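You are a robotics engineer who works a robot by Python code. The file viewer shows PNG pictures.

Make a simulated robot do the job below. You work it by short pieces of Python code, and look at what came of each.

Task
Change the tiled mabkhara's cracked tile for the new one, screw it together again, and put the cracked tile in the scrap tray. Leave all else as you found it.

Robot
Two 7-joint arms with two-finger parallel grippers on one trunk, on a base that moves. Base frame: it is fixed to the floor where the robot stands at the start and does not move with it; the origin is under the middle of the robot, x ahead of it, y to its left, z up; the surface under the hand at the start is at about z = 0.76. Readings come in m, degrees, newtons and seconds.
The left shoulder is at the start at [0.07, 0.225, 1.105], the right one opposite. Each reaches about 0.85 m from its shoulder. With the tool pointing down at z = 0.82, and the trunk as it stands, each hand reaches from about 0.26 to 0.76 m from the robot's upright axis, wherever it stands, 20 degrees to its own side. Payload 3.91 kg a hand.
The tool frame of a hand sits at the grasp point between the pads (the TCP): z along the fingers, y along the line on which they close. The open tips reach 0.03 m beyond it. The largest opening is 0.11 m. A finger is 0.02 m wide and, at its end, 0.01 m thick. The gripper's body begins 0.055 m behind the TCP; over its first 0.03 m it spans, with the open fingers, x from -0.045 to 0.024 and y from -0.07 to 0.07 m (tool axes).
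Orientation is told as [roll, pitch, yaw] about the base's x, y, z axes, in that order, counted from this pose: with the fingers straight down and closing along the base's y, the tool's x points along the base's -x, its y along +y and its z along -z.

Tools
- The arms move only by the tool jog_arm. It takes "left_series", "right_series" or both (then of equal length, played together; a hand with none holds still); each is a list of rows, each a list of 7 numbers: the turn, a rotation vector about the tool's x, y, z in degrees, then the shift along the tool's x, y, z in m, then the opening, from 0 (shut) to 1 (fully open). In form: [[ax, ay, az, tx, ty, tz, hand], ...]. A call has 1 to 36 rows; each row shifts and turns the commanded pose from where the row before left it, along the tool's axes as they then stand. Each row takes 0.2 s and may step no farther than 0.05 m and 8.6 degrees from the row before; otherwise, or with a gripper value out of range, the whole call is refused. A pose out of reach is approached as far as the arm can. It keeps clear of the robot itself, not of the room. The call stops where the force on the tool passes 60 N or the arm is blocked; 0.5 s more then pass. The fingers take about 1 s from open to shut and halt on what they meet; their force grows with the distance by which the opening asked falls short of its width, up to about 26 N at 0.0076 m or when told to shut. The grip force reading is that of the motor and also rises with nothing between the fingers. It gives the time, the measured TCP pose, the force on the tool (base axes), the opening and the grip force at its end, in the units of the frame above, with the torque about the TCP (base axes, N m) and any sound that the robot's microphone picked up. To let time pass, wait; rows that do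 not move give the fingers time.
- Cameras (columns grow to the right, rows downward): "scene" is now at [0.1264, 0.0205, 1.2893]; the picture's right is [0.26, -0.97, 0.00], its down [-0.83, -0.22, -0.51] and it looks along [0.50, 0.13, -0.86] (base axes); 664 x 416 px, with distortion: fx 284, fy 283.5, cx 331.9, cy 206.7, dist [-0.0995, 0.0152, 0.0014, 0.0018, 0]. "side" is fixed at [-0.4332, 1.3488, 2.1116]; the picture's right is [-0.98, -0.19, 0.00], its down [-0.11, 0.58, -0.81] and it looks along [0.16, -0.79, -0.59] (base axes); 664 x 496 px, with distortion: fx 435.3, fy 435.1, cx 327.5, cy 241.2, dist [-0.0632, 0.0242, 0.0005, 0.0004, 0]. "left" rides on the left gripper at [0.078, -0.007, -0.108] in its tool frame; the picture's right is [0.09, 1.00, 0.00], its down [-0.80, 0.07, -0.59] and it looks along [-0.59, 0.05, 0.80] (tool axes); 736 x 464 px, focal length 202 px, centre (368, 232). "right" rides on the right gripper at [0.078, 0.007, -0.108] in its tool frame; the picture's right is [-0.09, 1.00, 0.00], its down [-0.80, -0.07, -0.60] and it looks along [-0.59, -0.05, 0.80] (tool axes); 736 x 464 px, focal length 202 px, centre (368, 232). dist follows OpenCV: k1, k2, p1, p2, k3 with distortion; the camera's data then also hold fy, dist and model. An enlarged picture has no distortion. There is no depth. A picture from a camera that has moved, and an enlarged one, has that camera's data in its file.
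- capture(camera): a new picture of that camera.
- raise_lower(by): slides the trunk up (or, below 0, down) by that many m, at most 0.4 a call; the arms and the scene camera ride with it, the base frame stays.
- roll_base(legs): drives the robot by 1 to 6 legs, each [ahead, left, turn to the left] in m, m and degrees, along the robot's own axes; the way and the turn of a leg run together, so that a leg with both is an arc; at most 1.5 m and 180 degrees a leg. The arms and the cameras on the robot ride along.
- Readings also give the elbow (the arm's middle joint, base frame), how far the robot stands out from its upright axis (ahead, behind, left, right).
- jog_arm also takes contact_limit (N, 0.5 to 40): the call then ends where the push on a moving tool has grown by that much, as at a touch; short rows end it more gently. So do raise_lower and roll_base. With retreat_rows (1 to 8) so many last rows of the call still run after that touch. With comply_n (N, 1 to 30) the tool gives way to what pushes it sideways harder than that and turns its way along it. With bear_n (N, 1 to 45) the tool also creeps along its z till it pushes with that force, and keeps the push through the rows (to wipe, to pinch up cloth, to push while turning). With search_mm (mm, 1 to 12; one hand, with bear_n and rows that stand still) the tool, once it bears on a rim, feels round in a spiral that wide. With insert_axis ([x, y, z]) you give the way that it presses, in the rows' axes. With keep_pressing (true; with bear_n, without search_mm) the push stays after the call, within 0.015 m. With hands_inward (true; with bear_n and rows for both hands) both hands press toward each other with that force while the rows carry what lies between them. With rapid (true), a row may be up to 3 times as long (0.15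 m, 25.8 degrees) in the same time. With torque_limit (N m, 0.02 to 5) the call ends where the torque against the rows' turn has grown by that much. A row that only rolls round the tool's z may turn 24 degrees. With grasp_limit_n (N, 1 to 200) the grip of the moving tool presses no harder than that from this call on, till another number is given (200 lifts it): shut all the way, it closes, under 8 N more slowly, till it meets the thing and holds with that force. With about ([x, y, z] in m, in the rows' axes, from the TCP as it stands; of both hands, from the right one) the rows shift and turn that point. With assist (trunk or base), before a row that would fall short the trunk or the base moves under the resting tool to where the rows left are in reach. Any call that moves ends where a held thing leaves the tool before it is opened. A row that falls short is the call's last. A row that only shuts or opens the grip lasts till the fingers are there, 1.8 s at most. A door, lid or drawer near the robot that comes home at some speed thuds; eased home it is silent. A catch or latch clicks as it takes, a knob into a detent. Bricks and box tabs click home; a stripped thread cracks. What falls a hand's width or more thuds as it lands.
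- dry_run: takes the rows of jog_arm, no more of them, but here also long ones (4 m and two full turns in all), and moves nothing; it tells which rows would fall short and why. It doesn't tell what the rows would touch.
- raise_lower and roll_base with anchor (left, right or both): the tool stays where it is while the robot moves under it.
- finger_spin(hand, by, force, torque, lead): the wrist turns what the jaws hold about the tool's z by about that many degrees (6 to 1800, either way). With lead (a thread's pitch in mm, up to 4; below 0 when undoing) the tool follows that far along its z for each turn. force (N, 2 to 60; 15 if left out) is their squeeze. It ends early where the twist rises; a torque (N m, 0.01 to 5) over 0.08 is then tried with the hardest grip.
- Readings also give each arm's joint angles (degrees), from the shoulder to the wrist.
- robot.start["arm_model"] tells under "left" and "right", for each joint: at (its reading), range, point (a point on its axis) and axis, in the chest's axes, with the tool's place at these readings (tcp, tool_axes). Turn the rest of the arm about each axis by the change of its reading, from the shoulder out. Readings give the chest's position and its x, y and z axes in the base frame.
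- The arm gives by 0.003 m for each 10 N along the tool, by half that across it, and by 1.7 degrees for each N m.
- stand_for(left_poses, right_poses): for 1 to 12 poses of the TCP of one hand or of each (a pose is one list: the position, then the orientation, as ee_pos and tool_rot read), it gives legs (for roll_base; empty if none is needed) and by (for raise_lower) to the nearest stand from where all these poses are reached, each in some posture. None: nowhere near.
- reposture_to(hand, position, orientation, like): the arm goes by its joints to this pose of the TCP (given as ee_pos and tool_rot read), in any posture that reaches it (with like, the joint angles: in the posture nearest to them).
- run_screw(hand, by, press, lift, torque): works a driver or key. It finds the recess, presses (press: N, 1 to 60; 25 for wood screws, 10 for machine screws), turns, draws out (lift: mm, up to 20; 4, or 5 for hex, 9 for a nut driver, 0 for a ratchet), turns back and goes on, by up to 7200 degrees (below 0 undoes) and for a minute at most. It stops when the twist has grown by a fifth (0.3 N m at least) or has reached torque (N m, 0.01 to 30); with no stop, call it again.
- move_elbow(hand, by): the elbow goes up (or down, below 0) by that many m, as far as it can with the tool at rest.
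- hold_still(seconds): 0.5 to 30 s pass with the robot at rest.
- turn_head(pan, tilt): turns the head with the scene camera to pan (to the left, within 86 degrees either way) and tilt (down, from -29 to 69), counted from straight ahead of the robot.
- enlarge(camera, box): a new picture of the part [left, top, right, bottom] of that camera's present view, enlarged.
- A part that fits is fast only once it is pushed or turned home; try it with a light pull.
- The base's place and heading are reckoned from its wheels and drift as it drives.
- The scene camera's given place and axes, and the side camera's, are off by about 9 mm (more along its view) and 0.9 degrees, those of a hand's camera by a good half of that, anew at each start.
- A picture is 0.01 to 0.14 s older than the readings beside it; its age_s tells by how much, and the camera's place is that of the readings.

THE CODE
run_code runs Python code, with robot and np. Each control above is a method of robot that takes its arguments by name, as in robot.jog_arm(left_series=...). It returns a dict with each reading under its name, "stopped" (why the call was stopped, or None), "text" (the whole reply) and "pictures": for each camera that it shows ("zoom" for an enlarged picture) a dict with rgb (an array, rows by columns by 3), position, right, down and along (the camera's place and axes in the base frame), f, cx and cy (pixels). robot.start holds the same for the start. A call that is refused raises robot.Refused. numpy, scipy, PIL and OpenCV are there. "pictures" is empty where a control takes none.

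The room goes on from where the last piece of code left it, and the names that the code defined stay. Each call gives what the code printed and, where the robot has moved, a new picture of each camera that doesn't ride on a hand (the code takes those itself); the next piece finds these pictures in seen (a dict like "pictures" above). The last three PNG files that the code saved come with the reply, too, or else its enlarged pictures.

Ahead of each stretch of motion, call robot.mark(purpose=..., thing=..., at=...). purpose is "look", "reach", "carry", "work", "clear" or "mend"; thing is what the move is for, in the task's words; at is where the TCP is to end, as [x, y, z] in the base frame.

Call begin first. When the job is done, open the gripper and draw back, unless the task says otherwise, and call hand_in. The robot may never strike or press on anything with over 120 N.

Request:
begin()

```text
The code runs in /workdir/runs/start0.
t: 0.0
left_ee_pos: [0.4946, 0.3332, 1.0384]
left_tool_rot: [0.0, 0.1, 0.1]
left_force: [0.6, 0.8, -0.4]
left_torque: [0.03, -0.02, 0.02]
left_finger_gap: 0.11
left_finger_force: 0.1
left_joint angles: [-27.9, 142.6, 31.1, 92.0, -77.9, 44.1, 124.4]
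left_elbow: [0.203, 0.4008, 1.3124]
right_ee_pos: [0.3718, -0.0493, 1.1049]
right_tool_rot: [0.0, 0.1, -0.1]
right_force: [-0.1, 0.4, -0.2]
right_torque: [-0.01, 0.0, -0.02]
right_finger_gap: 0.1098
right_finger_force: 0.0
right_joint angles: [169.9, 14.1, -130.1, 112.1, -44.3, 65.5, -172.2]
right_elbow: [0.1361, -0.2814, 1.3926]
trunk travel left (down, up): [-0.6, 0.34]
robot x, y, heading: [0.0018, 0.0028, -0.1]
stands out: [0.546, 0.265, 0.48, 0.352]
chest position: [0.0026, 0.001, 1.1047]
chest axes: [[1.0, 0.0, -0.0033], [0.0, 1.0, -0.0011], [0.0033, 0.0011, 1.0]]
head pan, tilt: [14.8, 58.9]
at 0 s; pictures: scene, side
```

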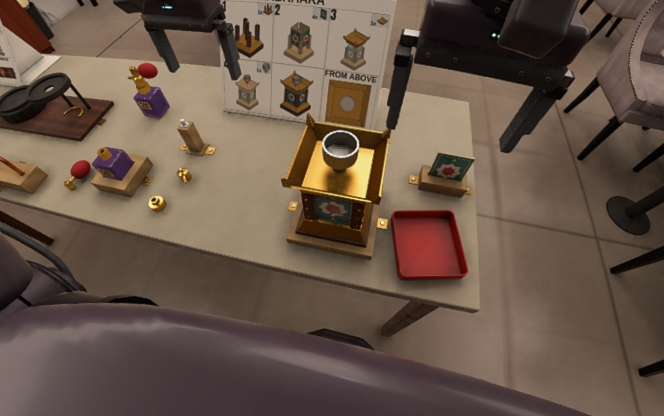

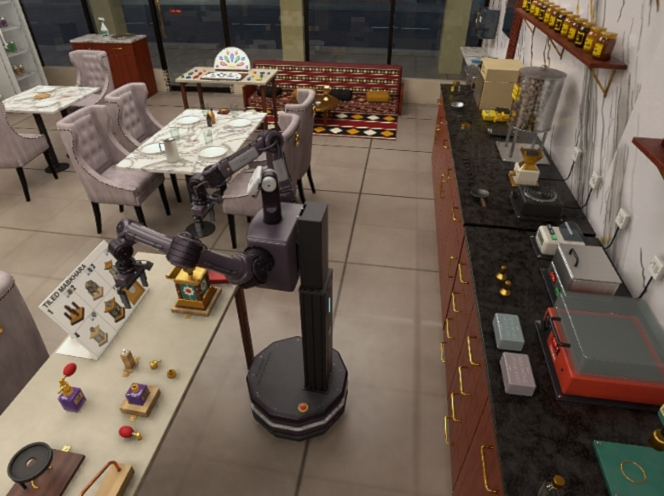

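```python
from PIL import Image
import cv2
def save(p,name):
    Image.fromarray(np.asarray(p['rgb']).astype(np.uint8)).save(name)
def zoom(cam,box,name):
    r=robot.enlarge(camera=cam,box=box)
    p=r['pictures']['zoom']; save(p,name); return p
print(robot.start.keys())
z1=zoom('scene',[215,0,405,130],'z1.png')
z2=zoom('scene',[265,105,405,265],'z2.png')
z3=zoom('side',[30,230,160,370],'z3.png')
print({k:v for k,v in z1.items() if k!='rgb'}, z1['rgb'].shape)
print(robot.start['arm_model'])
```

```text
dict_keys(['stopped', 'text', 't', 'left_ee_pos', 'left_tool_rot', 'left_force', 'left_torque', 'left_finger_gap', 'left_finger_force', 'left_joint angles', 'left_elbow', 'right_ee_pos', 'right_tool_rot', 'right_force', 'right_torque', 'right_finger_gap', 'right_finger_force', 'right_joint angles', 'right_elbow', 'trunk travel left (down, up)', 'robot x, y, heading', 'stands out', 'chest position', 'chest axes', 'head pan, tilt', 'pictures', 'arm_model'])
{'position': array([0.1264, 0.0205, 1.2893]), 'right': array([ 2.558e-01, -9.667e-01,  2.000e-04]), 'down': array([-0.8293, -0.2195, -0.5139]), 'along': array([ 0.4969,  0.1313, -0.8578]), 'f': 802.9, 'cx': 401.7, 'cy': 634.1, 'age_s': 0.03} (415, 664, 3)
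{'left': {'at': [-27.94, 142.59, 31.14, 92.03, -77.94, 44.09, 124.39], 'range': [[-66.0, 170.0], [-23.0, 147.0], [-147.0, 147.0], [2.0, 144.0], [-84.0, 84.0], [-115.0, 115.0], [-172.0, 172.0]], 'point': [[0.0663, 0.1538, 0.0006], [0.0663, 0.2238, 0.0007], [0.0996, 0.2784, 0.064], [0.1953, 0.3976, 0.2093], [0.457, 0.2864, 0.1818], [0.4868, 0.3295, 0.1281], [0.4871, 0.3296, 0.0731]], 'axis': [[0.0, -1.0, -0.0011], [0.885, 0.0005, -0.4656], [-0.3698, -0.6067, -0.7036], [0.2156, 0.6806, -0.7002], [-0.4016, -0.5918, -0.6989], [-0.8254, 0.5645, -0.0038], [-0.0055, -0.0015, 1.0]], 'slides': [False, False, False, False, False, False, False], 'tcp': [0.4878, 0.3298, -0.0619], 'tool_axes': [[-1.0, -0.0004, -0.0055], [-0.0004, 1.0, 0.0014], [0.0055, 0.0015, -1.0]]}, 'right': {'at': [169.93, 14.08, -130.08, 112.13, -44.25, 65.54, -172.2], 'range': [[-66.0, 170.0], [-23.0, 147.0], [-147.0, 147.0], [2.0, 144.0], [-84.0, 84.0], [-115.0, 115.0], [-172.0, 172.0]], 'point': [[0.0663, -0.1562, 0.0002], [0.0663, -0.2262, 0.0002], [0.0813, -0.2482, 0.0861], [0.1296, -0.2847, 0.2882], [0.2957, -0.0615, 0.2234], [0.3635, -0.0523, 0.1928], [0.3639, -0.0521, 0.1378]], 'axis': [[0.0, -1.0, -0.0011], [0.9852, 0.0002, -0.1716], [0.1664, -0.2443, 0.9553], [-0.7269, 0.6243, 0.2863], [0.4051, 0.0531, 0.9127], [-0.1337, 0.991, 0.0016], [0.0057, 0.0024, -1.0]], 'slides': [False, False, False, False, False, False, False], 'tcp': [0.3646, -0.0518, 0.0028], 'tool_axes': [[-1.0, 0.002, -0.0057], [0.002, 1.0, 0.0024], [0.0057, 0.0024, -1.0]]}}
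at 0 s; pictures: z1.png, z2.png, z3.png
```

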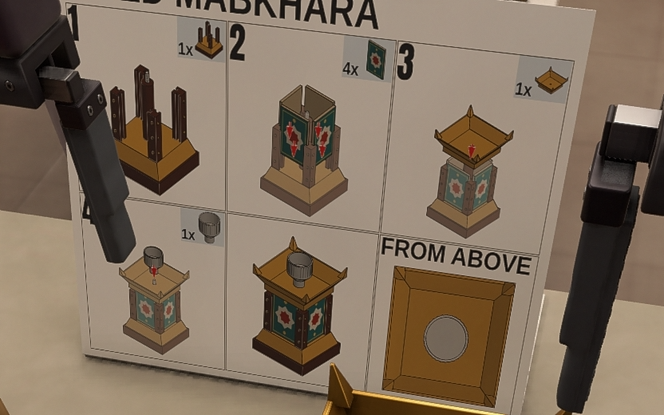

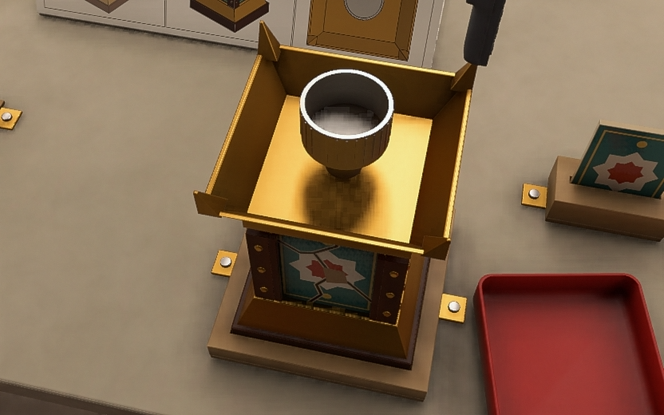

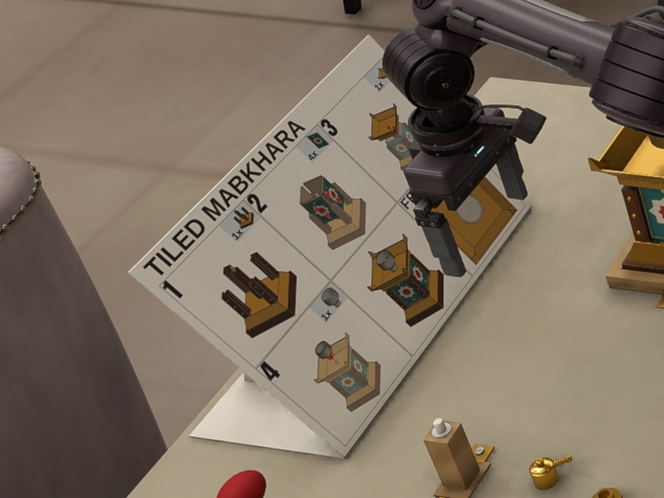

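```python
z1=zoom('scene',[275,10,335,70],'z1.png')
z2=zoom('scene',[290,175,390,260],'z2.png')
z3=zoom('scene',[400,135,490,210],'z3.png')
```

```text
at 0 s; pictures: z1.png, z2.png, z3.png
```

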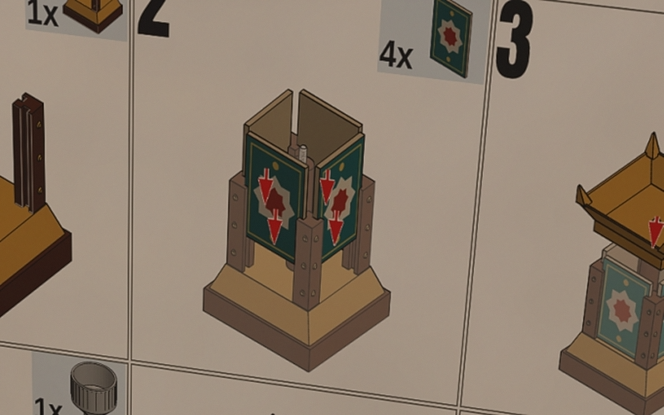

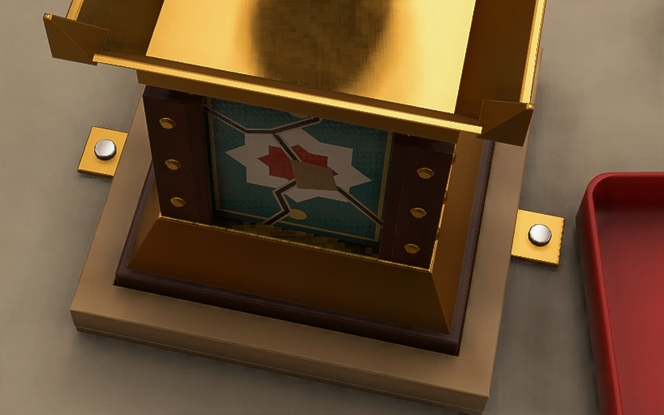

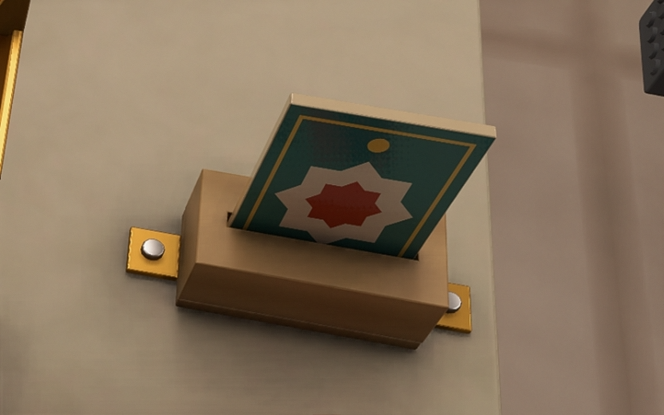

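```python
def cap(cam,name=None):
    r=robot.capture(camera=cam); p=r['pictures'][cam]
    save(p,name or cam+'.png'); return p
pr0=cap('right'); pl0=cap('left')
zs0=zoom('side',[155,250,240,330],'z3.png')
for p in (pr0,pl0,zs0): print({k:v for k,v in p.items() if k!='rgb'})
sc0=robot.start['pictures']['scene']; sd0=robot.start['pictures']['side']
print({k:v for k,v in sc0.items() if k!='rgb'})
```

```text
{'position': array([ 0.2927, -0.0429,  1.214 ]), 'right': array([0.0901, 0.9959, 0.0012]), 'down': array([ 0.8012, -0.0731,  0.5938]), 'along': array([ 0.5915, -0.0526, -0.8046]), 'f': 202.4, 'cx': 368.0, 'cy': 232.0, 'age_s': 0.026}
{'position': array([0.418 , 0.3252, 1.1469]), 'right': array([-8.93e-02,  9.96e-01,  4.00e-04]), 'down': array([0.8014, 0.0716, 0.5938]), 'along': array([ 0.5915,  0.0533, -0.8046]), 'f': 202.4, 'cx': 368.0, 'cy': 232.0, 'age_s': 0.04}
{'position': array([-0.4332,  1.3488,  2.1116]), 'right': array([-0.9813, -0.1925,  0.    ]), 'down': array([-0.1134,  0.5783, -0.8079]), 'along': array([ 0.1555, -0.7928, -0.5893]), 'f': 2673.9, 'cx': 1137.9, 'cy': -54.3, 'age_s': 0.025}
{'position': array([0.1264, 0.0205, 1.2893]), 'right': array([ 2.558e-01, -9.667e-01,  2.000e-04]), 'down': array([-0.8293, -0.2195, -0.5139]), 'along': array([ 0.4969,  0.1313, -0.8578]), 'f': 284.0, 'cx': 331.9, 'cy': 206.7, 'fy': 283.5, 'dist': array([-0.0995,  0.0152,  0.0014,  0.0018,  0.    ]), 'model': 'radial', 'age_s': 0.03}
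at 0 s; pictures: right.png, left.png, z3.png
```

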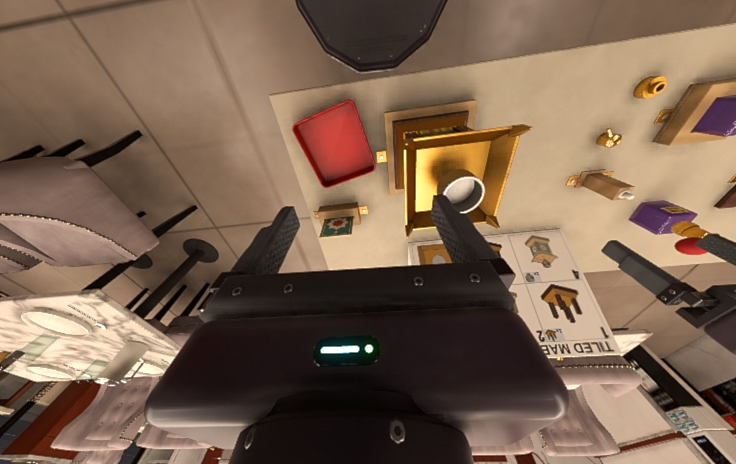

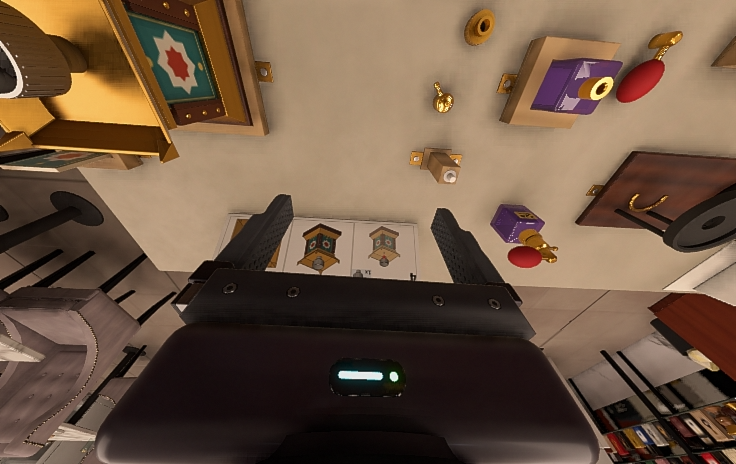

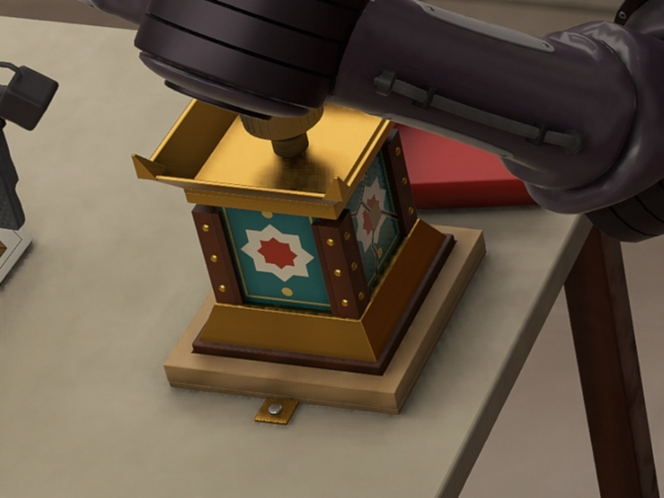

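```python
A=zoom('scene',[275,105,400,205],'a.png')
B=zoom('right',[375,90,545,245],'b.png')
C=zoom('left',[0,0,290,185],'c.png')
for p in (A,B,C): print({k:v for k,v in p.items() if k!='rgb'},p['rgb'].shape)
```

```text
{'position': array([0.1264, 0.0205, 1.2893]), 'right': array([ 2.558e-01, -9.667e-01,  2.000e-04]), 'down': array([-0.8293, -0.2195, -0.5139]), 'along': array([ 0.4969,  0.1313, -0.8578]), 'f': 1153.5, 'cx': 308.9, 'cy': 421.9, 'age_s': 0.03} (415, 664, 3)
{'position': array([ 0.2927, -0.0429,  1.214 ]), 'right': array([0.0901, 0.9959, 0.0012]), 'down': array([ 0.8012, -0.0731,  0.5938]), 'along': array([ 0.5915, -0.0526, -0.8046]), 'f': 605.9, 'cx': 92.6, 'cy': 425.1, 'age_s': 0.026} (464, 736, 3)
{'position': array([0.418 , 0.3252, 1.1469]), 'right': array([-8.93e-02,  9.96e-01,  4.00e-04]), 'down': array([0.8014, 0.0716, 0.5938]), 'along': array([ 0.5915,  0.0533, -0.8046]), 'f': 507.6, 'cx': 923.0, 'cy': 581.9, 'age_s': 0.04} (464, 736, 3)
at 0 s; pictures: a.png, b.png, c.png
```

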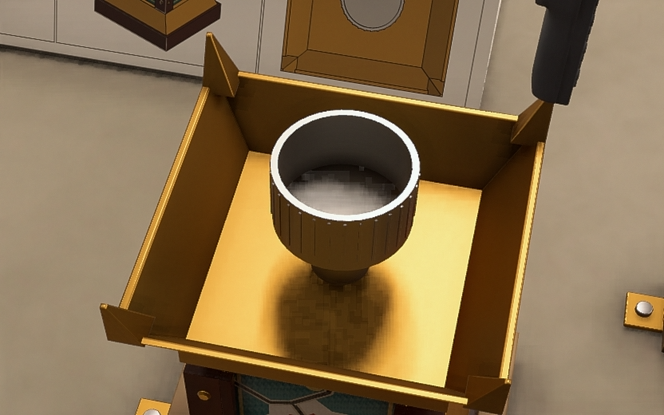

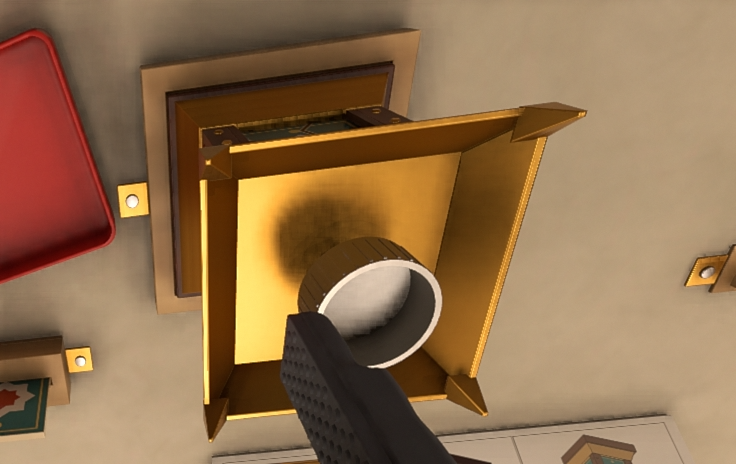

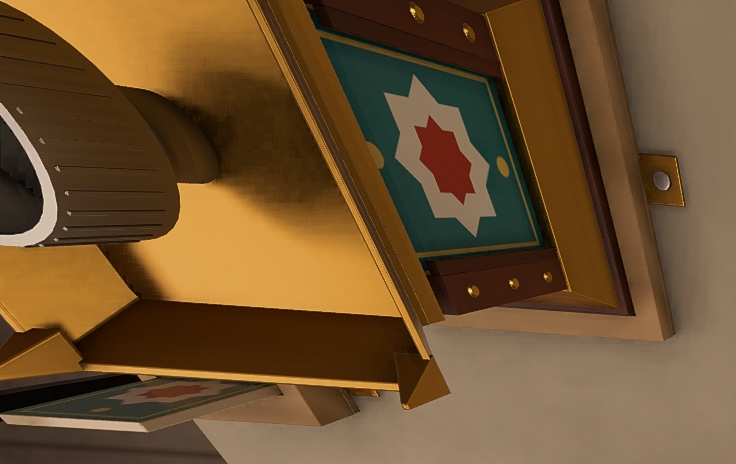

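```python
np.set_printoptions(precision=4,suppress=True)
def ray(p,uv):
    u,v=uv
    if 'dist' in p:
        K=np.array([[p['f'],0,p['cx']],[0,p.get('fy',p['f']),p['cy']],[0,0,1]])
        x,y=cv2.undistortPoints(np.array([[[u,v]]],float),K,np.array(p['dist'],float))[0,0]
    else:
        x=(u-p['cx'])/p['f']; y=(v-p['cy'])/p['f']
    d=np.array(p['along'])+x*np.array(p['right'])+y*np.array(p['down'])
    return np.array(p['position'],float), d/np.linalg.norm(d)
def tri(*obs):
    M=np.zeros((3,3)); b=np.zeros(3); rs=[ray(p,uv) for p,uv in obs]
    for o,d in rs:
        P=np.eye(3)-np.outer(d,d); M+=P; b+=P@o
    X=np.linalg.solve(M,b)
    return X,[round(float(np.linalg.norm(np.cross(X-o,d))),4) for o,d in rs]
def onz(p,uv,z):
    o,d=ray(p,uv); return o+d*(z-o[2])/d[2]
def proj(p,X):
    v=np.asarray(X,float)-p['position']; x=v@p['right']; y=v@p['down']; z=v@p['along']
    x/=z;y/=z
    if 'dist' in p:
        k1,k2,p1,p2,k3=p['dist']; r2=x*x+y*y; s=1+k1*r2+k2*r2*r2
        x,y=x*s+2*p1*x*y+p2*(r2+2*x*x), y*s+p1*(r2+2*y*y)+2*p2*x*y
    return np.array([p['cx']+p['f']*x,p['cy']+p.get('fy',p['f'])*y])
print('spike far-left',tri((A,(210,33)),(B,(487,414)),(C,(407,408))))
print('spike near-left',tri((A,(101,305)),(B,(586,113))))
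print('spike far-left side',tri((A,(210,33)),(zs0,(133,155)),(C,(407,408)),(B,(487,414))))
print('floor far-left',tri((A,(249,151)),(C,(402,318))))
print('floor far-right',tri((A,(482,189)),(B,(235,364)),(C,(138,298))))
print('floor near-right',tri((A,(444,387)),(B,(238,179))))
print('cup top',tri((A,(345,165)),(B,(380,314))))
print('bolt right',tri((A,(644,308)),(B,(81,361))))
print('bolt right plate',tri((z2,(539,234)),(B,(132,201))))
print('bolt left plate',tri((z2,(104,149)),(C,(661,181)),(zs0,(275,409))))
print('plate near-left top',tri((z2,(70,311)),(B,(420,29)),(zs0,(398,394))))
print('plate near-right top',tri((z2,(490,397)),(B,(141,68))))
print('plate far-left top',tri((C,(674,336)),(zs0,(164,365))))
```

```text
spike far-left (array([0.4902, 0.15  , 0.9619]), [0.0088, 0.0068, 0.0041])
spike near-left (array([0.3583, 0.1613, 0.9351]), [0.0037, 0.0037])
spike far-left side (array([0.4881, 0.1501, 0.9595]), [0.0086, 0.009, 0.0067, 0.007])
floor far-left (array([0.4653, 0.1332, 0.9287]), [0.0057, 0.0057])
floor far-right (array([0.4721, 0.0275, 0.9218]), [0.0083, 0.0065, 0.0029])
floor near-right (array([0.3834, 0.0279, 0.8928]), [0.0048, 0.0048])
cup top (array([0.436 , 0.0855, 0.9513]), [0.004, 0.004])
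bolt right (array([ 0.5779, -0.0735,  0.7282]), [0.0056, 0.0056])
bolt right plate (array([ 0.4383, -0.0191,  0.7258]), [0.0055, 0.0055])
bolt left plate (array([0.413 , 0.1771, 0.7618]), [0.0063, 0.01, 0.0074])
plate near-left top (array([0.3299, 0.1611, 0.7695]), [0.0081, 0.0079, 0.0077])
plate near-right top (array([ 0.3453, -0.0102,  0.7492]), [0.0048, 0.0048])
plate far-left top (array([0.5044, 0.156 , 0.7579]), [0.0025, 0.0025])
at 0 s; pictures: none, as the robot has not moved
```

```python
from scipy.spatial.transform import Rotation as Rot
R0=np.diag([-1.,1,-1])
def Rm(rpy): return Rot.from_euler('xyz',rpy,degrees=True).as_matrix()@R0
def rpy_of(R): return Rot.from_matrix(R@R0.T).as_euler('xyz',degrees=True)
S=robot.start
def pose(r,h): return np.array(r[h+'_ee_pos'],float), Rm(r[h+'_tool_rot'])
def draw(p,pts,name,col=(0,255,0),scale=1,lines=None):
    im=np.ascontiguousarray(p['rgb']).astype(np.uint8).copy()
    if scale!=1: im=cv2.resize(im,None,fx=scale,fy=scale,interpolation=cv2.INTER_CUBIC)
    for X in pts:
        u=(proj(p,X)+0.5)*scale-0.5
        if np.all(np.abs(u)<5000): cv2.circle(im,(int(round(u[0]*16)),int(round(u[1]*16))),32,col,-1,cv2.LINE_AA,4)
    for a,b in (lines or []):
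        u=(proj(p,a)+0.5)*scale-0.5; v=(proj(p,b)+0.5)*scale-0.5
        cv2.line(im,tuple(int(round(k*16)) for k in u),tuple(int(round(k*16)) for k in v),col,1,cv2.LINE_AA,4)
    Image.fromarray(im).save(name)
def tips(r,h):
    P,R=pose(r,h); g=r[h+'_finger_gap']/2
    return [P+R@np.array([sx*.01,sy*(g+t),.03]) for sx in(-1,1) for sy in (-1,1) for t in (0,.01)]
Fr=zoom('right',[240,170,500,290],'x.png'); draw(Fr,tips(S,'right'),'a.png')
Fs=zoom('scene',[360,20,560,170],'x.png'); draw(Fs,tips(S,'right'),'b.png')
Fs2=zoom('scene',[140,0,260,100],'x.png'); draw(Fs2,tips(S,'left'),'c.png')
import os; os.remove('x.png')
```

```text
at 0 s; pictures: a.png, b.png, c.png
```

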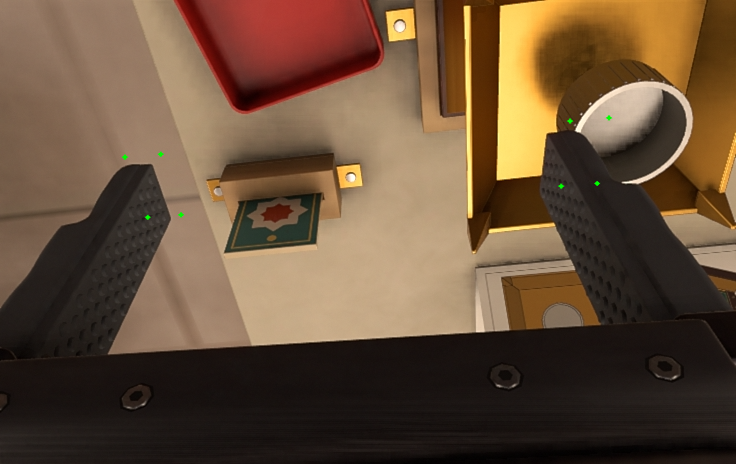

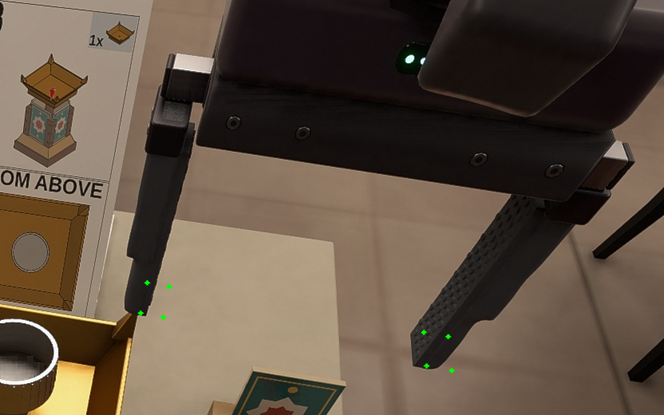

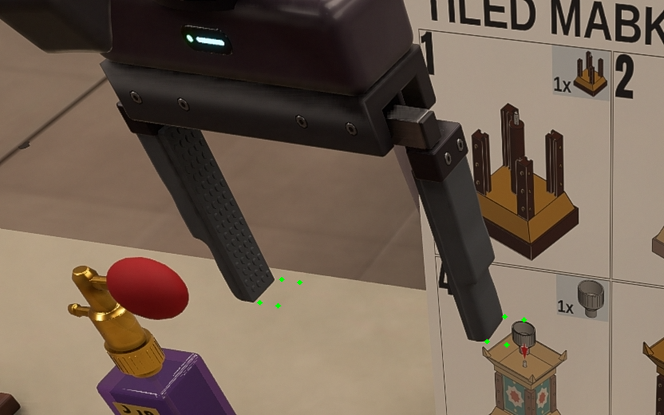

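```python
k1=zoom('scene',[225,5,275,62],'a.png')
k2=zoom('scene',[328,15,385,75],'b.png')
k3=zoom('scene',[225,60,320,120],'c.png')
```

```text
at 0 s; pictures: a.png, b.png, c.png
```

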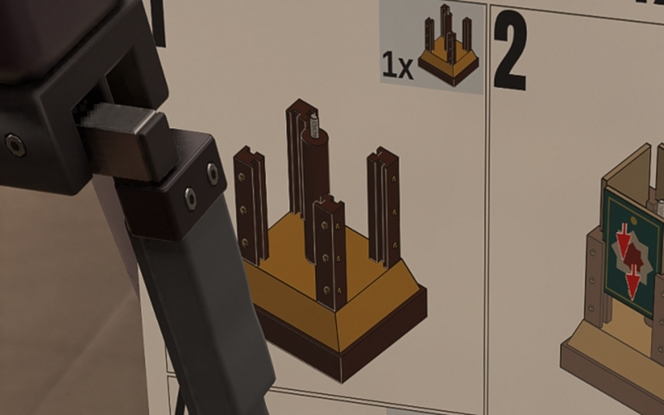

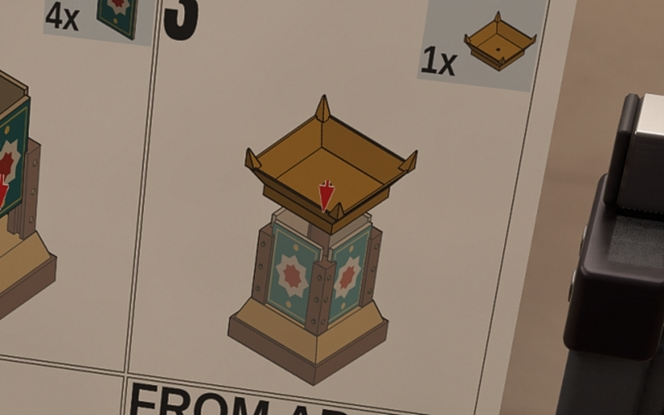

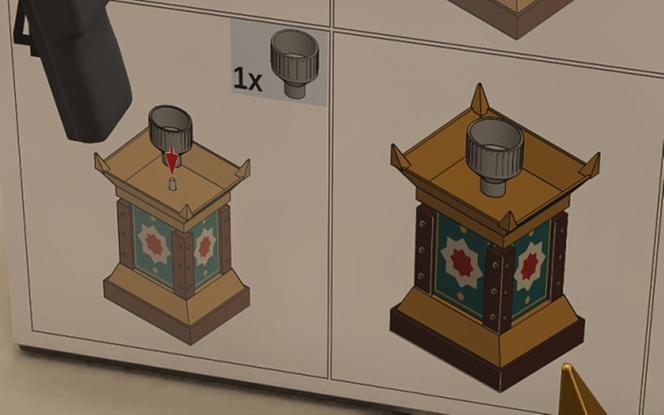

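```python
Fr=zoom('right',[215,175,525,310],'a.png')
Fl=zoom('left',[205,180,525,325],'b.png')
Fs=zoom('scene',[385,25,555,160],'c.png')
```

```text
at 0 s; pictures: a.png, b.png, c.png
```

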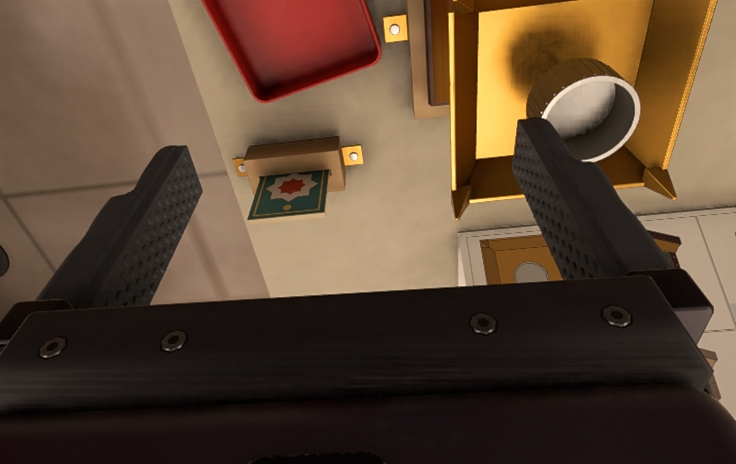

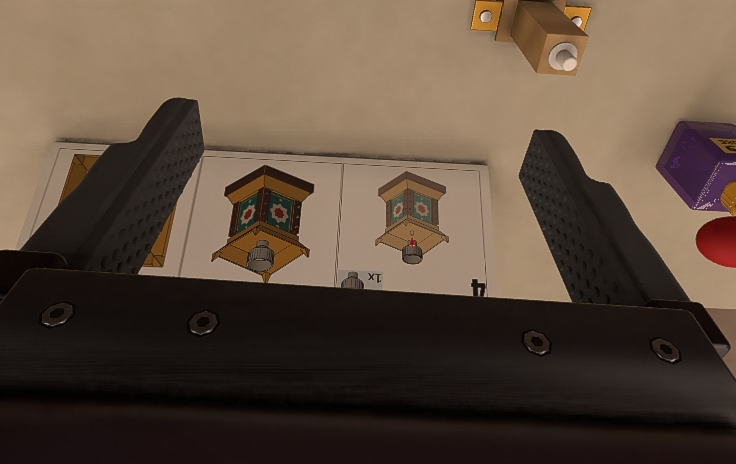

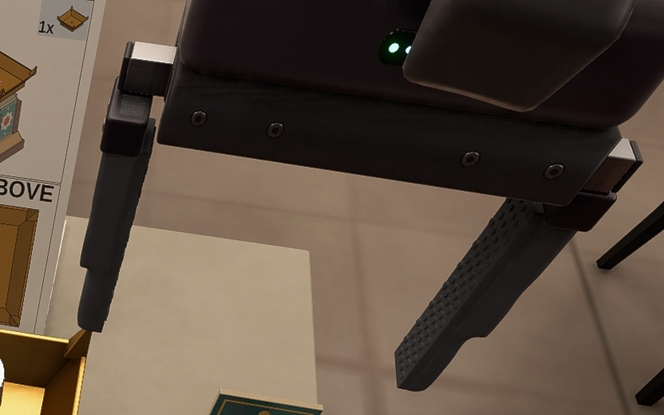

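```python
Fs2=zoom('scene',[145,5,255,90],'a.png')
G1=zoom('right',[555,60,736,290],'b.png')
G2=zoom('left',[395,0,680,200],'c.png')
```

```text
at 0 s; pictures: a.png, b.png, c.png
```

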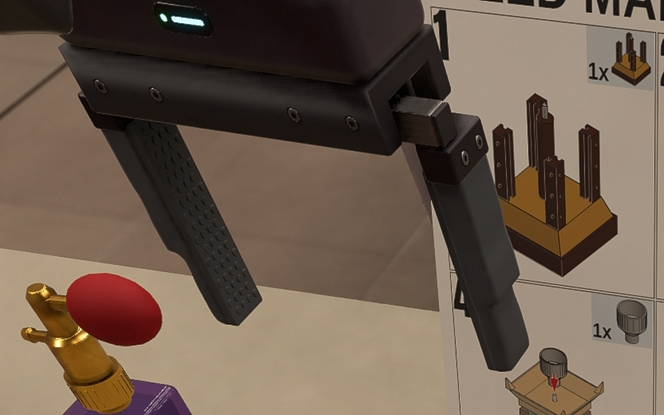

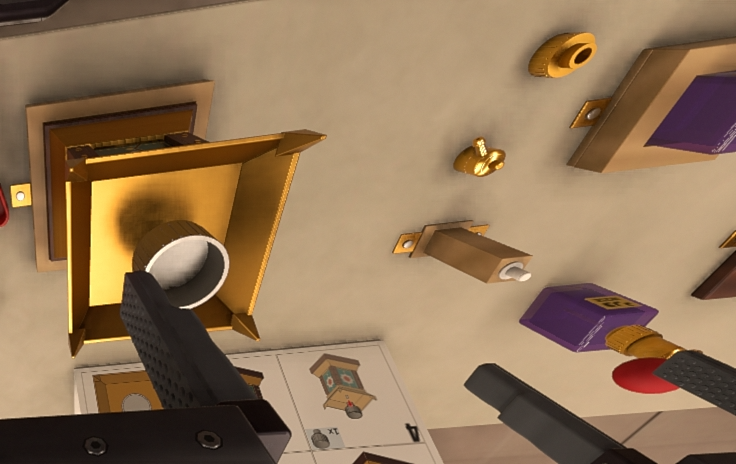

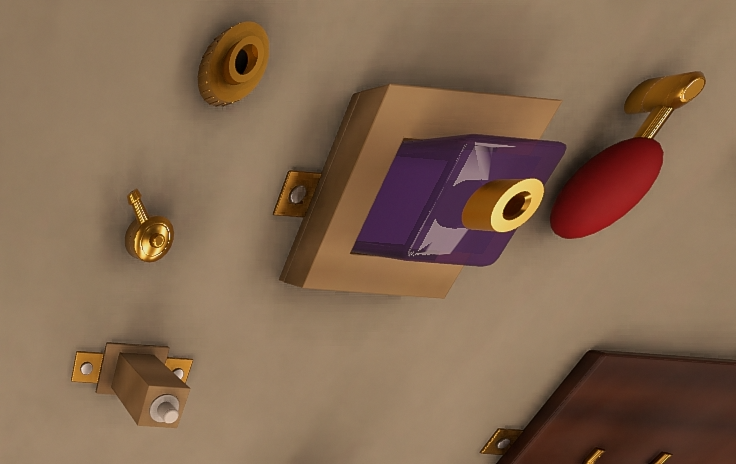

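```python
G3=zoom('scene',[80,105,230,220],'a.png')
H1=zoom('right',[285,190,400,250],'b.png')
H2=zoom('scene',[400,140,490,205],'c.png')
```

```text
at 0 s; pictures: a.png, b.png, c.png
```

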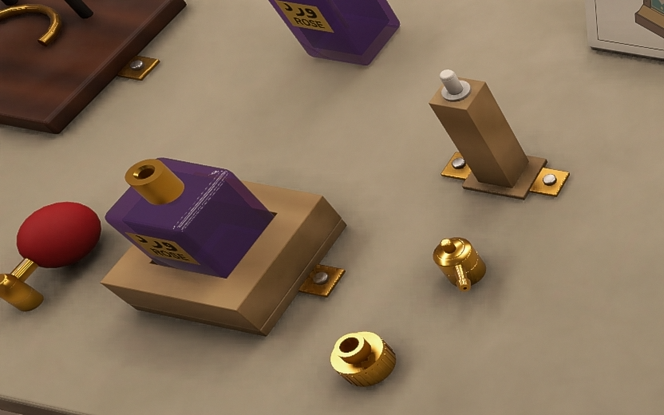

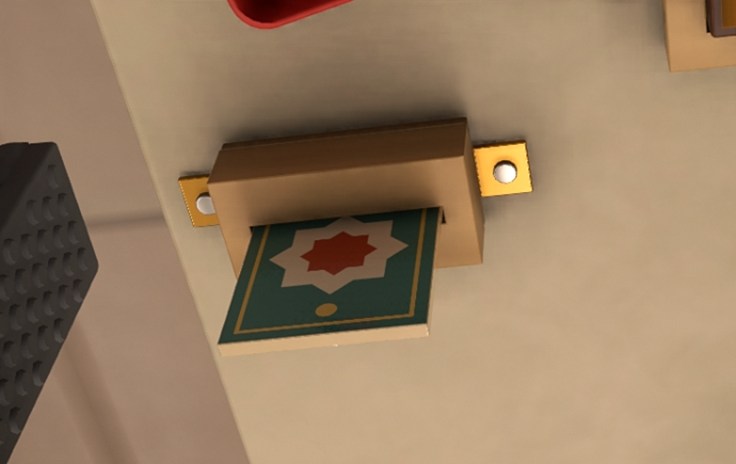

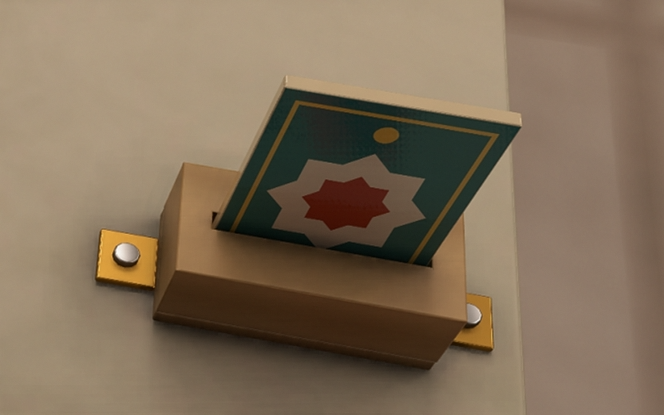

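```python
from scipy.optimize import least_squares
PR={}  # name:(init,sigma)
OBS=[]
def par(n,v,s=None): PR[n]=(v,s)
for g,st,sr in (('scene',.009,.9),('side',.009,.9),('right',.005,.5),('left',.005,.5)):
    for i in range(3): par(f'{g}_t{i}',0,st*0.8); par(f'{g}_r{i}',0,np.radians(sr)*0.8)
def corr(p,g,q):
    Rc=np.array([p['right'],p['down'],p['along']],float).T
    U,_,Vt=np.linalg.svd(Rc); Rc=U@Vt
    R2=Rc@Rot.from_rotvec([q[f'{g}_r{i}'] for i in range(3)]).as_matrix()
    o=dict(p); o['position']=np.array(p['position'])+Rc@np.array([q[f'{g}_t{i}'] for i in range(3)])
    o['right'],o['down'],o['along']=R2.T
    return o
def ob(p,g,uv,f,s=2.,tag=''): OBS.append((p,g,np.array(uv,float),f,s,tag))
def free(n,*obs):
    X,_=tri(*[(p,uv) for p,g,uv in obs])
    for i in range(3): par(f'{n}{i}',X[i])
    for p,g,uv in obs: ob(p,g,uv,lambda q,n=n:np.array([q[f'{n}{i}'] for i in range(3)]),2.,n)
def toolpt(r,h,f):
    P,R=pose(r,h); return lambda q:P+R@np.array(f(q))
par('sx',.024,.003);par('sz',-.062,.01);par('y1',.028);par('y2',.05);par('fw',.009,.002);par('fz',.03,.001)
def screws(p,g,r,h,uvs,s=1.5):
    for (k,sg),uv in zip((('y2',-1),('y1',-1),('y1',1),('y2',1)),uvs):
        if uv: ob(p,g,uv,toolpt(r,h,lambda q,k=k,sg=sg:[q['sx'],sg*q[k],q['sz']]),s,'screw')
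def tip(p,g,r,h,sy,sx,uv,s=3):
    ob(p,g,uv,toolpt(r,h,lambda q:[sx*q['fw'],sy*r[h+'_finger_gap']/2,q['fz']]),s,'tip')
screws(Fr,'right',S,'right',[(52,347),(173,341),(483,323),(617,316)])
screws(Fl,'left',S,'left',[(57,314),(203,322),(537,342),(665,350)])
screws(Fs,'scene',S,'right',[(554,171),(470,159),(275,129),(198,118)],2.5)
screws(Fs2,'scene',S,'left',[(352,123),(294,115),(156,94),(100,86)],2.5)
for sy,sx,uv in ((-1,1,(186,146)),(-1,-1,(202,190)),(1,1,(518,121)),(1,-1,(513,168))): tip(Fr,'right',S,'right',sy,sx,uv,2)
for sy,sx,uv in ((-1,1,(197,100)),(-1,-1,(204,148)),(1,1,(534,130)),(1,-1,(519,175))): tip(Fl,'left',S,'left',sy,sx,uv,2)
tip(Fs,'scene',S,'right',-1,1,(397,387));tip(Fs,'scene',S,'right',-1,-1,(395,352))
tip(Fs2,'scene',S,'left',1,1,(238,324));tip(Fs2,'scene',S,'left',1,-1,(262,298))
s_,r_,l_,d_='scene','right','left','side'
free('P1_',(G3,s_,(549,180)),(G1,r_,(408,244)),(G2,l_,(87,368)))
free('peg_',(G3,s_,(447,74)),(G1,r_,(526,276)),(G2,l_,(170,416)))
free('P2_',(G3,s_,(320,278)),(G1,r_,(593,114)),(G2,l_,(297,194)))
free('ring_',(G3,s_,(349,345)),(G1,r_,(583,54)),(G2,l_,(245,60)))
free('bot_',(G3,s_,(144,169)),(G2,l_,(518,204)))
def loc(pre,f):
    def F(q):
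        u,v,z=f(q); c,s=np.cos(q[pre+'th']),np.sin(q[pre+'th'])
        return np.array([q[pre+'x']+c*u-s*v,q[pre+'y']+s*u+c*v,z])
    return F
par('mx',.42);par('my',.08);par('mth',0);par('tx',.55);par('ty',-.11);par('tth',0)
for n,v in dict(s=.065,hs=.96,f=.045,hf=.92,pu=.08,pv=.08,hp=.775,b=.09,hb=.765,sa=.04,sf=.048,h1=.88,h2=.86,h3=.84,
   tw=.032,tt=.003,th_=.85,hd=.84,hw=.045,hu=.02,hh=.79,hbv=.06,h0=.76).items(): par(n,v)
par('h0',.76,.01)
def M(f,*obs,s=2.,pre='m',tag='m'):
    for p,g,uv in obs: ob(p,g,uv,loc(pre,f),s,tag)
def Mc(n,hn,su,sv,*obs,n2=None,**k): M(lambda q:(su*q[n],sv*q[n2 or n],q[hn]),*obs,tag=n+hn+str((su,sv)),**k)
Mc('s','hs',1,1,(A,s_,(210,33)),(B,r_,(487,414)),(C,l_,(407,408)),(zs0,d_,(133,155)),s=3)
Mc('s','hs',-1,1,(A,s_,(101,305)),(B,r_,(586,113)),s=3); Mc('s','hs',1,-1,(B,r_,(211,441)),s=3)
Mc('f','hf',1,1,(A,s_,(249,151)),(C,l_,(402,318))); Mc('f','hf',1,-1,(A,s_,(482,189)),(B,r_,(235,364)),(C,l_,(138,298)))
Mc('f','hf',-1,-1,(B,r_,(238,179)));Mc('f','hf',-1,1,(B,r_,(461,153)))
Mc('pu','hp',-1,1,(z2,s_,(70,311)),(B,r_,(420,29)),(zs0,d_,(398,394)),n2='pv')
Mc('pu','hp',-1,-1,(z2,s_,(490,397)),(B,r_,(141,68)),n2='pv')
Mc('pu','hp',1,1,(C,l_,(674,336)),(zs0,d_,(164,365)),n2='pv');Mc('pu','hp',1,-1,(B,r_,(157,313)),n2='pv')
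Mc('b','hb',0,-1,(z2,s_,(539,234)),(B,r_,(132,201)));Mc('b','hb',0,1,(z2,s_,(104,149)),(C,l_,(661,181)),(zs0,d_,(275,409)))
for h,a,b in zip(('h1','h2','h3'),((167,122),(172,164),(177,202)),((425,173),(418,212),(411,248))):
    Mc('sf',h,-1,1,(z2,s_,a),n2='sa');Mc('sf',h,-1,-1,(z2,s_,b),n2='sa')
for h,a,b,c in zip(('h1','h2','h3'),((473,291),(514,284),(547,277)),((207,227),(214,258),(221,288)),((331,242),(338,272),(344,302))):
    Mc('sa',h,1,1,(C,l_,a),(zs0,d_,b),n2='sf');Mc('sa',h,-1,1,(zs0,d_,c),n2='sf')
Mc('sa','h2',-1,1,(C,l_,(417,13)),n2='sf');Mc('sa','h3',-1,1,(C,l_,(468,32)),n2='sf')
T=dict(pre='t')
Mc('tt','th_',-1,1,(H2,s_,(286,87)),(H1,r_,(428,323)),n2='tw',**T);Mc('tt','th_',-1,-1,(H2,s_,(521,126)),(H1,r_,(219,343)),n2='tw',**T)
Mc('tt','th_',1,1,(H2,s_,(286,76)),(H1,r_,(429,335)),n2='tw',**T);Mc('tt','th_',1,-1,(H2,s_,(521,114)),(H1,r_,(221,356)),n2='tw',**T)
Mc('tt','hd',-1,0,(H2,s_,(385,135)),(H1,r_,(325,310)),(C,l_,(99,410)),**T)
Mc('hu','hh',-1,1,(H2,s_,(177,270)),(H1,r_,(465,154)),n2='hw',**T);Mc('hu','hh',-1,-1,(H2,s_,(466,321)),(H1,r_,(208,181)),n2='hw',**T)
Mc('hu','hh',1,1,(H2,s_,(183,163)),(H1,r_,(482,263)),n2='hw',**T)
Mc('hu','h0',-1,1,(H2,s_,(153,319)),(H1,r_,(466,118)),n2='hw',**T);Mc('hu','h0',-1,-1,(H2,s_,(431,368)),(H1,r_,(224,144)),n2='hw',**T)
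Mc('hbv','hb',0,1,(H2,s_,(125,254)),(H1,r_,(505,172)),**T)
Q={}
def solve(verbose=True):
    global Q,SD
    names=list(PR); x0=np.array([Q.get(n,PR[n][0]) for n in names],float)
    def res(x):
        q=dict(zip(names,x)); out=[]; cache={}
        for p,g,uv,f,s,t in OBS:
            if id(p) not in cache: cache[id(p)]=corr(p,g,q)
            out+=list((proj(cache[id(p)],f(q))-uv)/s)
        out+=[(q[n]-PR[n][0])/PR[n][1] for n in names if PR[n][1]]
        return np.array(out)
    r=least_squares(res,x0,loss='soft_l1',x_scale=1e-3)
    Q=dict(zip(names,r.x)); SD=dict(zip(names,np.sqrt(np.diag(np.linalg.pinv(r.jac.T@r.jac)))))
    e=res(r.x)[:2*len(OBS)].reshape(-1,2)
    print('rms',np.sqrt((e**2).mean()))
    for o,k in zip(OBS,e):
        if np.abs(k).max()>1.8: print('  off',o[1],o[5],o[2],k*o[4])
    if verbose: print(', '.join(f'{n}={Q[n]:.4f}({SD[n]*1000:.1f})' for n in names))
solve()
```

```text
rms 0.5210444788937129
  off left fhf(1, 1) [402. 318.] [ 5.1892 -0.7718]
  off left puhp(1, 1) [674. 336.] [-9.2423  4.9241]
scene_t0=0.0043(0.9), scene_r0=-0.0003(2.3), scene_t1=-0.0008(1.0), scene_r1=0.0092(1.8), scene_t2=0.0041(1.1), scene_r2=0.0015(1.6), side_t0=-0.0018(7.0), side_r0=0.0038(4.1), side_t1=-0.0009(6.9), side_r1=-0.0038(3.7), side_t2=0.0002(6.7), side_r2=-0.0012(6.2), right_t0=0.0049(0.3), right_r0=-0.0039(2.5), right_t1=-0.0020(0.7), right_r1=-0.0010(1.6), right_t2=-0.0057(1.0), right_r2=-0.0025(1.6), left_t0=0.0026(0.3), left_r0=-0.0025(2.9), left_t1=-0.0055(0.7), left_r1=0.0080(2.3), left_t2=-0.0001(1.0), left_r2=-0.0075(1.8), sx=0.0221(0.6), sz=-0.0623(1.1), y1=0.0252(0.2), y2=0.0459(0.3), fw=0.0091(0.3), fz=0.0299(1.0), P1_0=0.5187(2.1), P1_1=0.4293(2.3), P1_2=0.7603(3.6), peg_0=0.5166(1.9), peg_1=0.4644(2.4), peg_2=0.8552(2.9), P2_0=0.3944(1.3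), P2_1=0.5397(2.8), P2_2=0.7611(3.3), ring_0=0.3416(1.0), ring_1=0.4697(1.9), ring_2=0.7820(2.6), bot_0=0.3918(1.1), bot_1=0.5983(3.1), bot_2=0.8568(3.0), mx=0.4206(0.7), my=0.0762(0.4), mth=0.0352(2.9), tx=0.5578(1.4), ty=-0.1345(0.7), tth=0.0338(5.0), s=0.0715(0.4), hs=0.9609(1.4), f=0.0503(0.3), hf=0.9195(1.4), pu=0.0850(0.6), pv=0.0854(0.5), hp=0.7766(1.9), b=0.0973(0.6), hb=0.7614(1.9), sa=0.0451(0.3), sf=0.0543(1.1), h1=0.8851(2.1), h2=0.8569(2.2), h3=0.8292(2.3), tw=0.0369(0.3), tt=0.0026(0.3), th_=0.8627(1.7), hd=0.8489(1.8), hw=0.0497(0.3), hu=0.0249(0.4), hh=0.7886(2.0), hbv=0.0622(0.7), h0=0.7588(2.2)
at 0 s; pictures: none, as the robot has not moved
```

```python
def cc(p,g): return corr(p,g,Q)
def ML(u,v,z): return loc('m',lambda q:(u,v,z))(Q)
def toM(X):
    c,s=np.cos(Q['mth']),np.sin(Q['mth']); d=np.array(X)-[Q['mx'],Q['my'],0]
    return np.array([c*d[0]+s*d[1],-s*d[0]+c*d[1],d[2]])
Ac,Bc,Cc,z2c,zsc=cc(A,s_),cc(B,r_),cc(C,l_),cc(z2,s_),cc(zs0,d_)
rimA=[(270,165),(420,167),(345,110),(345,220)]
rimB=[(442,300),(392,259),(385,368)]
def f(x):
    out=[]
    for p,uvs in ((Ac,rimA),(Bc,rimB),(Cc,[(57,215),(35,170),(20,244)])):
        for uv in uvs: out.append(np.linalg.norm(onz(p,uv,x[2])[:2]-x[:2])-x[3])
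    return out
r=least_squares(f,[.42,.076,.98,.025]);print(r.x,r.fun)
# diagonal-plane intersections for square features
def diag(p,uv,su,sv):
    o,d=ray(p,uv); o=toM(o); d=toM(np.array(p['position'])+d)-o
    n=np.array([su,-sv,0.]); t=-(o@n)/(d@n); return o+t*d
print('skirt bottom far-left C',diag(Cc,(444,320),1,1),'side',diag(zsc,(188,205),1,1))
print('skirt top',diag(zsc,(185,193),1,1))
print('skirt bottom z2',diag(z2c,(137,83),-1,1),diag(z2c,(458,145),-1,-1))
print('post bottom',diag(z2c,(160,216),-1,1),diag(z2c,(431,270),-1,-1),diag(Cc,(568,291),1,1))
print('post top',diag(z2c,(143,95),-1,1),diag(zsc,(191,214),1,1),diag(Cc,(440,315),1,1))
def circ(r,z,n=48): 
    P=[ML(r*np.cos(a),r*np.sin(a),z) for a in np.linspace(0,2*np.pi,n+1)]; return list(zip(P[:-1],P[1:]))
def sq(a,z):
    P=[ML(a*i,a*j,z) for i,j in ((1,1),(1,-1),(-1,-1),(-1,1),(1,1))]; return list(zip(P[:-1],P[1:]))
L=circ(r.x[3],r.x[2])+circ(r.x[3],r.x[2]-.03)+circ(.011,Q['hf'])+sq(Q['f'],Q['hf'])+sq(.069,.943)
draw(Ac,[],'a.png',lines=L,scale=1.5);draw(Cc,[],'b.png',lines=L,scale=1.5);draw(zsc,[],'c.png',lines=L,scale=1.5)
scc=cc(sc0,s_); prc=cc(pr0,r_)
for uv1,uv2 in (((392,210),(375,170)),((454,210),(324,188)),((468,277),(291,127)),((397,279),(353,99))): print('tray',tri((scc,uv1),(prc,uv2)))
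```

```text
[0.4202 0.0759 0.9756 0.0271] [ 0.0003 -0.0001 -0.0005 -0.     -0.0001  0.0001  0.0003  0.0012 -0.0012
 -0.    ]
skirt bottom far-left C [0.0533 0.0533 0.9062] side [0.0539 0.0539 0.9038]
skirt top [0.0538 0.0538 0.9144]
skirt bottom z2 [-0.0539  0.0539  0.9062] [-0.0539 -0.0539  0.9057]
post bottom [-0.0534  0.0534  0.8127] [-0.0538 -0.0538  0.8137] [0.0536 0.0536 0.8137]
post top [-0.0528  0.0528  0.8978] [0.0537 0.0537 0.8954] [0.0517 0.0517 0.9052]
tray (array([ 0.4431, -0.0346,  0.7871]), [0.0022, 0.0022])
tray (array([ 0.4666, -0.1522,  0.8027]), [0.0011, 0.0011])
tray (array([ 0.3476, -0.1992,  0.7648]), [0.0003, 0.0003])
tray (array([ 0.3125, -0.0678,  0.7602]), [0.001, 0.001])
at 0 s; pictures: a.png, b.png, c.png
```

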